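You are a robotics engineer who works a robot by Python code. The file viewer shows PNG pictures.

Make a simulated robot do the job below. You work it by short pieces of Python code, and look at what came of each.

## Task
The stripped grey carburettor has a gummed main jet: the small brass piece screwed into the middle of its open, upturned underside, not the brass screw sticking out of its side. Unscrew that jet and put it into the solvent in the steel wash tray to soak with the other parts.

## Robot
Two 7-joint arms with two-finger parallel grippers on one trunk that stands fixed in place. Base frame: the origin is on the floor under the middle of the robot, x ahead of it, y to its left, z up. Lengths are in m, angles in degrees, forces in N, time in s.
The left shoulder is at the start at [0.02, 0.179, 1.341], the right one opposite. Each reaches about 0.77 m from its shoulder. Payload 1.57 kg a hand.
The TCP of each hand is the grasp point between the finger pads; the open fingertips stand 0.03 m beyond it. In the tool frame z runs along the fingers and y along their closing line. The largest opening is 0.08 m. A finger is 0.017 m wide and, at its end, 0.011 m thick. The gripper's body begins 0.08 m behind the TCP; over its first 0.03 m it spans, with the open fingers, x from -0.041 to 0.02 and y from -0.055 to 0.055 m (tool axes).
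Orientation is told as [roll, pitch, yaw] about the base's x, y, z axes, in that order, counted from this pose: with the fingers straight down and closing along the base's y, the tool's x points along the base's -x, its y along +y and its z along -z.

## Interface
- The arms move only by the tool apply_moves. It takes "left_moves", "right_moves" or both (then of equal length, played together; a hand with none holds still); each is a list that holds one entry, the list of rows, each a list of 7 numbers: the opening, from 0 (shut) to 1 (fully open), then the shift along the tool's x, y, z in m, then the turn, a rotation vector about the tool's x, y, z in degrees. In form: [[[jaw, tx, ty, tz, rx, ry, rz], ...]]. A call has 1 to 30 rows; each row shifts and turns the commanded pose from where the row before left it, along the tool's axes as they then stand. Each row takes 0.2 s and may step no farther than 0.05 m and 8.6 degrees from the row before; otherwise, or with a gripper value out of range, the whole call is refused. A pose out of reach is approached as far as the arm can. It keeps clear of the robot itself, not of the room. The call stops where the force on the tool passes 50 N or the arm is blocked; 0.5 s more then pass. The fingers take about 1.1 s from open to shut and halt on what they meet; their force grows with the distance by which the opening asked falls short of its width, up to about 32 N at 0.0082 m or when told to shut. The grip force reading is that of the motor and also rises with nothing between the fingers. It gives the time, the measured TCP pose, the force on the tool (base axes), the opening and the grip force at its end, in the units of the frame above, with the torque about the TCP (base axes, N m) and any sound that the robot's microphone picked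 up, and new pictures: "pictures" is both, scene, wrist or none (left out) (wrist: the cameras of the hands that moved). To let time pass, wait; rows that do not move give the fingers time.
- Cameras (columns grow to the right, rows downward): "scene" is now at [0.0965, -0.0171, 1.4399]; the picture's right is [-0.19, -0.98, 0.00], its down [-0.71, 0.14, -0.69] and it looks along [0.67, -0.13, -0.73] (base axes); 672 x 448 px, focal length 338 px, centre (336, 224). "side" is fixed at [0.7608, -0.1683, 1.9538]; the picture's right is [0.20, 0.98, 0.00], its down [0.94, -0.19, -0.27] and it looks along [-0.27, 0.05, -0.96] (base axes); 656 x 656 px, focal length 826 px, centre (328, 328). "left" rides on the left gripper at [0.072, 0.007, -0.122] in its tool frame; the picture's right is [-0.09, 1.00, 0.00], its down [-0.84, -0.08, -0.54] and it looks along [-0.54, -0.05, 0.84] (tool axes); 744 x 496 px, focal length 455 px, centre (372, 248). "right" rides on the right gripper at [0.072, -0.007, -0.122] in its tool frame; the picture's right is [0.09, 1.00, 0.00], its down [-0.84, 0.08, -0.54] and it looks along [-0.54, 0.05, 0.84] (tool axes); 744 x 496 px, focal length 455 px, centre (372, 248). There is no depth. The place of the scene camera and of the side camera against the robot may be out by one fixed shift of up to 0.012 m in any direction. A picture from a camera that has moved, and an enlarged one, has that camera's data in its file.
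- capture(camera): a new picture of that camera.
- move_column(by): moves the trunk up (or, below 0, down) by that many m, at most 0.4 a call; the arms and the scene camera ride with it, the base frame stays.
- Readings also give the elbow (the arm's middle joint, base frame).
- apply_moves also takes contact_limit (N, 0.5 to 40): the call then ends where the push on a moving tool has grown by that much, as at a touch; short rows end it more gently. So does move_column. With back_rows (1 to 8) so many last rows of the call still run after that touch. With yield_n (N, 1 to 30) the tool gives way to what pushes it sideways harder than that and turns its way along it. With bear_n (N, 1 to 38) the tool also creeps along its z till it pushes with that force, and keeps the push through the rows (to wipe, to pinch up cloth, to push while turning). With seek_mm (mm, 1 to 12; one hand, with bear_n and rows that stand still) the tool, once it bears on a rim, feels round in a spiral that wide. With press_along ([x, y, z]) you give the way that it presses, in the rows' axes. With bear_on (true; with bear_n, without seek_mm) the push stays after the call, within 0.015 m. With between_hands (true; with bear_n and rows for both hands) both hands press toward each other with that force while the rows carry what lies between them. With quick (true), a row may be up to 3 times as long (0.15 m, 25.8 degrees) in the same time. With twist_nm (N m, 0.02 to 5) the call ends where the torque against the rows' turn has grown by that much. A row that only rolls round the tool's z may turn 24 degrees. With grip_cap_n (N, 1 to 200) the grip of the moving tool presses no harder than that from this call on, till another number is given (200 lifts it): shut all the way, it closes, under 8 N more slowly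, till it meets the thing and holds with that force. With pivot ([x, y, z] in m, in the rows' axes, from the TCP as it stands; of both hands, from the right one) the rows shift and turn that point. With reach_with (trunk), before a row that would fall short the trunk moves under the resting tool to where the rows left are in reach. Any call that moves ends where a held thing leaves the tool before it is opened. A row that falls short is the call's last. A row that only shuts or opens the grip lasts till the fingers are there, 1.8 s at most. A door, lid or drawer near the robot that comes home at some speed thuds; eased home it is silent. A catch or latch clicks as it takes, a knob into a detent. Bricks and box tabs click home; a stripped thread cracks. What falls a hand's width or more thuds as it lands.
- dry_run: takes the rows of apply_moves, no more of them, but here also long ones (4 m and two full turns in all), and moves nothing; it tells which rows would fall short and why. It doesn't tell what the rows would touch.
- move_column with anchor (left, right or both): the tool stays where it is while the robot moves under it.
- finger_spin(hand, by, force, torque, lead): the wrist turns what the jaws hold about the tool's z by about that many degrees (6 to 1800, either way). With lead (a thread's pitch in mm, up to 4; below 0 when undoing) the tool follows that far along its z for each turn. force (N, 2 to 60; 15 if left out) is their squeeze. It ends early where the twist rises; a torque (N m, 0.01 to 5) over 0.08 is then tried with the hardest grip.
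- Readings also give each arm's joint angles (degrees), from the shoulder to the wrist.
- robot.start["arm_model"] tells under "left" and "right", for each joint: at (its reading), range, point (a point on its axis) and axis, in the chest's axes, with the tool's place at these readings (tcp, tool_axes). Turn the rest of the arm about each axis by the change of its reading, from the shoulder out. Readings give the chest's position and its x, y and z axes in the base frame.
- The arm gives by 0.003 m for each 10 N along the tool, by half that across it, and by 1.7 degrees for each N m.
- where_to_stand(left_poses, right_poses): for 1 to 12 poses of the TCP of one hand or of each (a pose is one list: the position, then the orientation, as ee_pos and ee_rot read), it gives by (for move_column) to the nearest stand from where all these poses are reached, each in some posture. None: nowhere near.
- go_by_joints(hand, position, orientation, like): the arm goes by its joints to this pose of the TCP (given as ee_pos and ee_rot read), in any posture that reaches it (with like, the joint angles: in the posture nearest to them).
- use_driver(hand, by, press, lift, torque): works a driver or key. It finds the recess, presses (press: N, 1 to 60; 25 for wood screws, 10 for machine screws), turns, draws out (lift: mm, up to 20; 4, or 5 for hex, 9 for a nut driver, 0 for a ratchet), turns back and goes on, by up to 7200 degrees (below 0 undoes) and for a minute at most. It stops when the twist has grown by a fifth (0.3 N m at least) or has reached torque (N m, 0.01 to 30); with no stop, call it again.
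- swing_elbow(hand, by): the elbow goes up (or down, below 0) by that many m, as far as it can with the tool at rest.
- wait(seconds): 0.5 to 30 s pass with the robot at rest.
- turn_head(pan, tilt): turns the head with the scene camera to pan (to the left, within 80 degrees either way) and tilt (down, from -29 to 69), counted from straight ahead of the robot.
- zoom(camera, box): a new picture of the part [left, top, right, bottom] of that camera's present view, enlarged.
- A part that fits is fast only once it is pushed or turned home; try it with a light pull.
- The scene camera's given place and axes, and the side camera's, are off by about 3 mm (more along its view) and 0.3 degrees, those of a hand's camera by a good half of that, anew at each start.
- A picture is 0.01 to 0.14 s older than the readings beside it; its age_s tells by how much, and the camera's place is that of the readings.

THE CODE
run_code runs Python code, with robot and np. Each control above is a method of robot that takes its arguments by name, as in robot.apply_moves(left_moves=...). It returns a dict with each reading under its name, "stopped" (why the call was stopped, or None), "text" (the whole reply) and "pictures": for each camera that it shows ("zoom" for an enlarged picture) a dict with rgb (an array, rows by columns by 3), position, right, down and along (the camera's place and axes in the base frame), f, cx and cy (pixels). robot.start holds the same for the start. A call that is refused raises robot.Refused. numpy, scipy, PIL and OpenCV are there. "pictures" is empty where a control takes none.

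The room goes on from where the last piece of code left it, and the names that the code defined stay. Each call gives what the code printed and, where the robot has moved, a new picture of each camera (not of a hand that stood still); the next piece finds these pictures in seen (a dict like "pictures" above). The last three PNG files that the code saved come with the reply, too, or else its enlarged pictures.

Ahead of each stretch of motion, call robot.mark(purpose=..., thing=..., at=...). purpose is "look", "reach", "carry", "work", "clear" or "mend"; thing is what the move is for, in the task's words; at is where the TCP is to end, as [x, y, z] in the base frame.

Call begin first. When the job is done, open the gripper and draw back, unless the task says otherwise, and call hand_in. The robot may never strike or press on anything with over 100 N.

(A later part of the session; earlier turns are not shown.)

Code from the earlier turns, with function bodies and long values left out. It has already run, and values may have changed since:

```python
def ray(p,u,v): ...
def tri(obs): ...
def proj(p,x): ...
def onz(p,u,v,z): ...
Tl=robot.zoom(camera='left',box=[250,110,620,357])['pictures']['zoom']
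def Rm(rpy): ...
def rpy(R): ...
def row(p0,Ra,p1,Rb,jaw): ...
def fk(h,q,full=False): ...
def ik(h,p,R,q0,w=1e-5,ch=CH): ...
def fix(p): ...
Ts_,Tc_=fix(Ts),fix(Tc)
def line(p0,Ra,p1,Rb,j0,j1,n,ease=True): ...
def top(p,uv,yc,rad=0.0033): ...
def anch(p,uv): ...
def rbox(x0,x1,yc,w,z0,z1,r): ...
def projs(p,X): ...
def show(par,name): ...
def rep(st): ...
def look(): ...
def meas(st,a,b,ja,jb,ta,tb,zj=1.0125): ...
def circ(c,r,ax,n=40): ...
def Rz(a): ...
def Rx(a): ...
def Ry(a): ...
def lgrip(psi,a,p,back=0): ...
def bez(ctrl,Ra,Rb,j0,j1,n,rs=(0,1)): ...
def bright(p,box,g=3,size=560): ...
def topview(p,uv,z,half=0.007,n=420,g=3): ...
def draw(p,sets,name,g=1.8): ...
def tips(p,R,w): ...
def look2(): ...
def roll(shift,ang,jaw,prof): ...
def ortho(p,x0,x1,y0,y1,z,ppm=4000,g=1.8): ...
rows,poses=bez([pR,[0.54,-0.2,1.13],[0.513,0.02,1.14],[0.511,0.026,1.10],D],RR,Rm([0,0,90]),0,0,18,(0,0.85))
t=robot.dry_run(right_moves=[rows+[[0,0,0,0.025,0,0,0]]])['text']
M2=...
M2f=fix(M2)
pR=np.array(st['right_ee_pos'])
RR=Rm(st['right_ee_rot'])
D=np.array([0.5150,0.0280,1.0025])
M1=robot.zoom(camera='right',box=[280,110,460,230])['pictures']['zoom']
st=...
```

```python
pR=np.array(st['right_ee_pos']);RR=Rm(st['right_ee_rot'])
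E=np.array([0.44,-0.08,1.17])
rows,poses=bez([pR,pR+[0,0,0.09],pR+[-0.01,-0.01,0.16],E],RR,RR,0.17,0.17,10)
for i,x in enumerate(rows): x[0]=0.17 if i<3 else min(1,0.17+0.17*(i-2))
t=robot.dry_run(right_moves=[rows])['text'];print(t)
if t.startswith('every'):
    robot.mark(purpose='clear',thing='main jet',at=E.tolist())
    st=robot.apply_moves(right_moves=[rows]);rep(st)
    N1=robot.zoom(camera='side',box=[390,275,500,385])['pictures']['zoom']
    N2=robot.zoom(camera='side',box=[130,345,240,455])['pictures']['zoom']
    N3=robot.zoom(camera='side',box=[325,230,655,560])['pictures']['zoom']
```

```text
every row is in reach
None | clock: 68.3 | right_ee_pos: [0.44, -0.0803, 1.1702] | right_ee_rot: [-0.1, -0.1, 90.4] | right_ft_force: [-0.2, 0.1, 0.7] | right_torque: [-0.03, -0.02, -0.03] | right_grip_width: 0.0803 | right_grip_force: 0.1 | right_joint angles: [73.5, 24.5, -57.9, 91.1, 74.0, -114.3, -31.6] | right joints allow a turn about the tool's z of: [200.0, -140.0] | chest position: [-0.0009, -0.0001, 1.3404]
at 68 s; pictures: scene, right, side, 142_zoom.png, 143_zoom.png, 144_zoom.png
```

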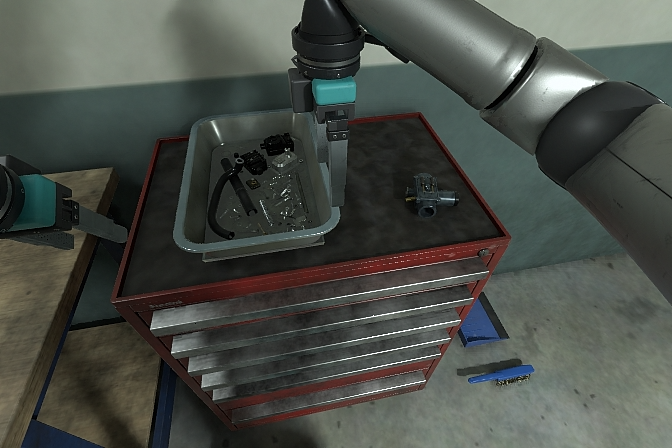

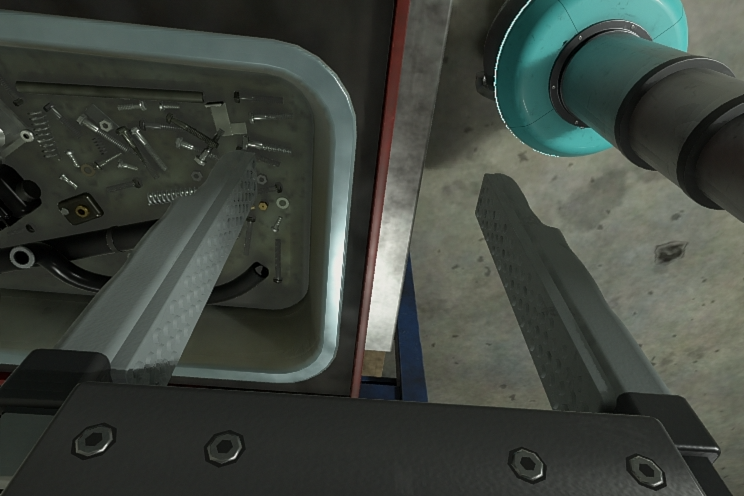

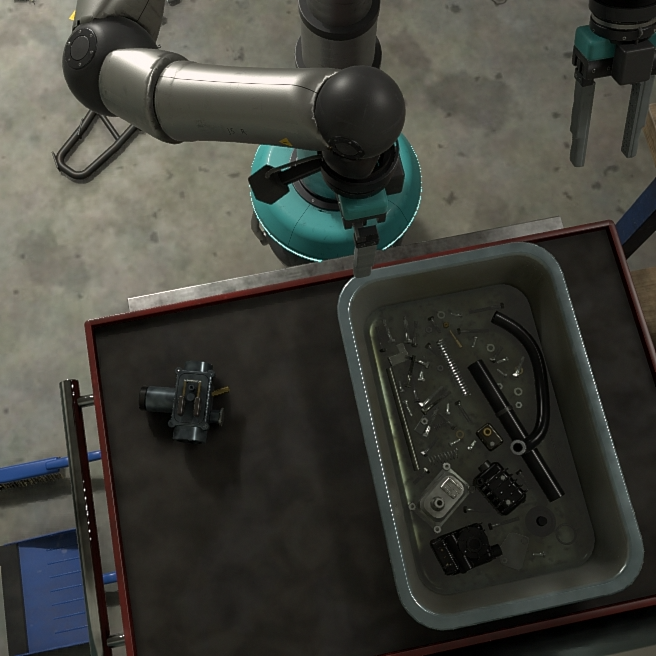

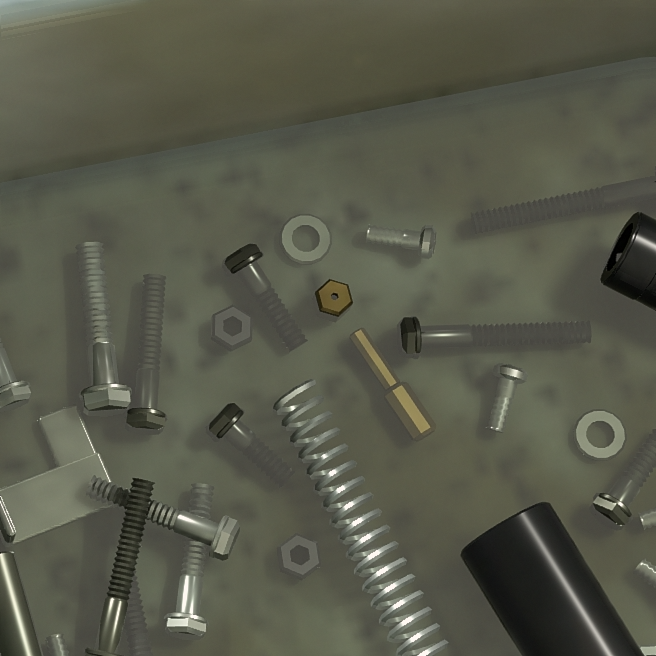

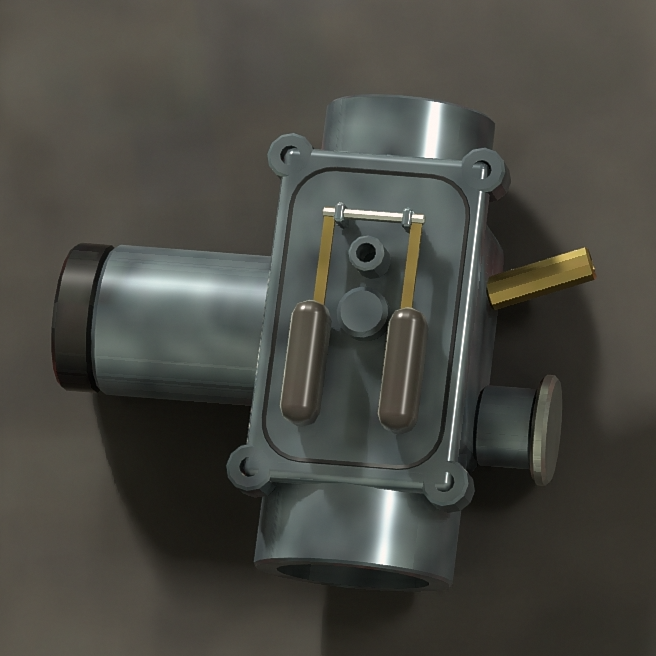

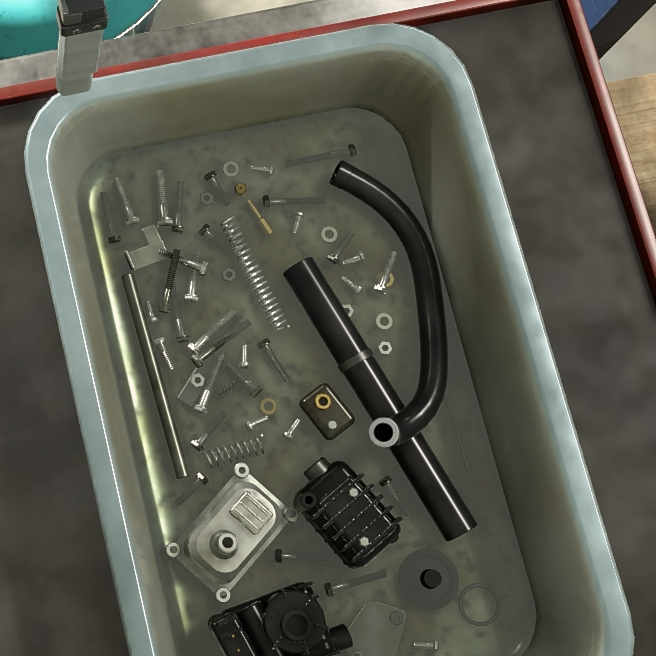

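Request:
hand_in()

```text
Handed in.
```

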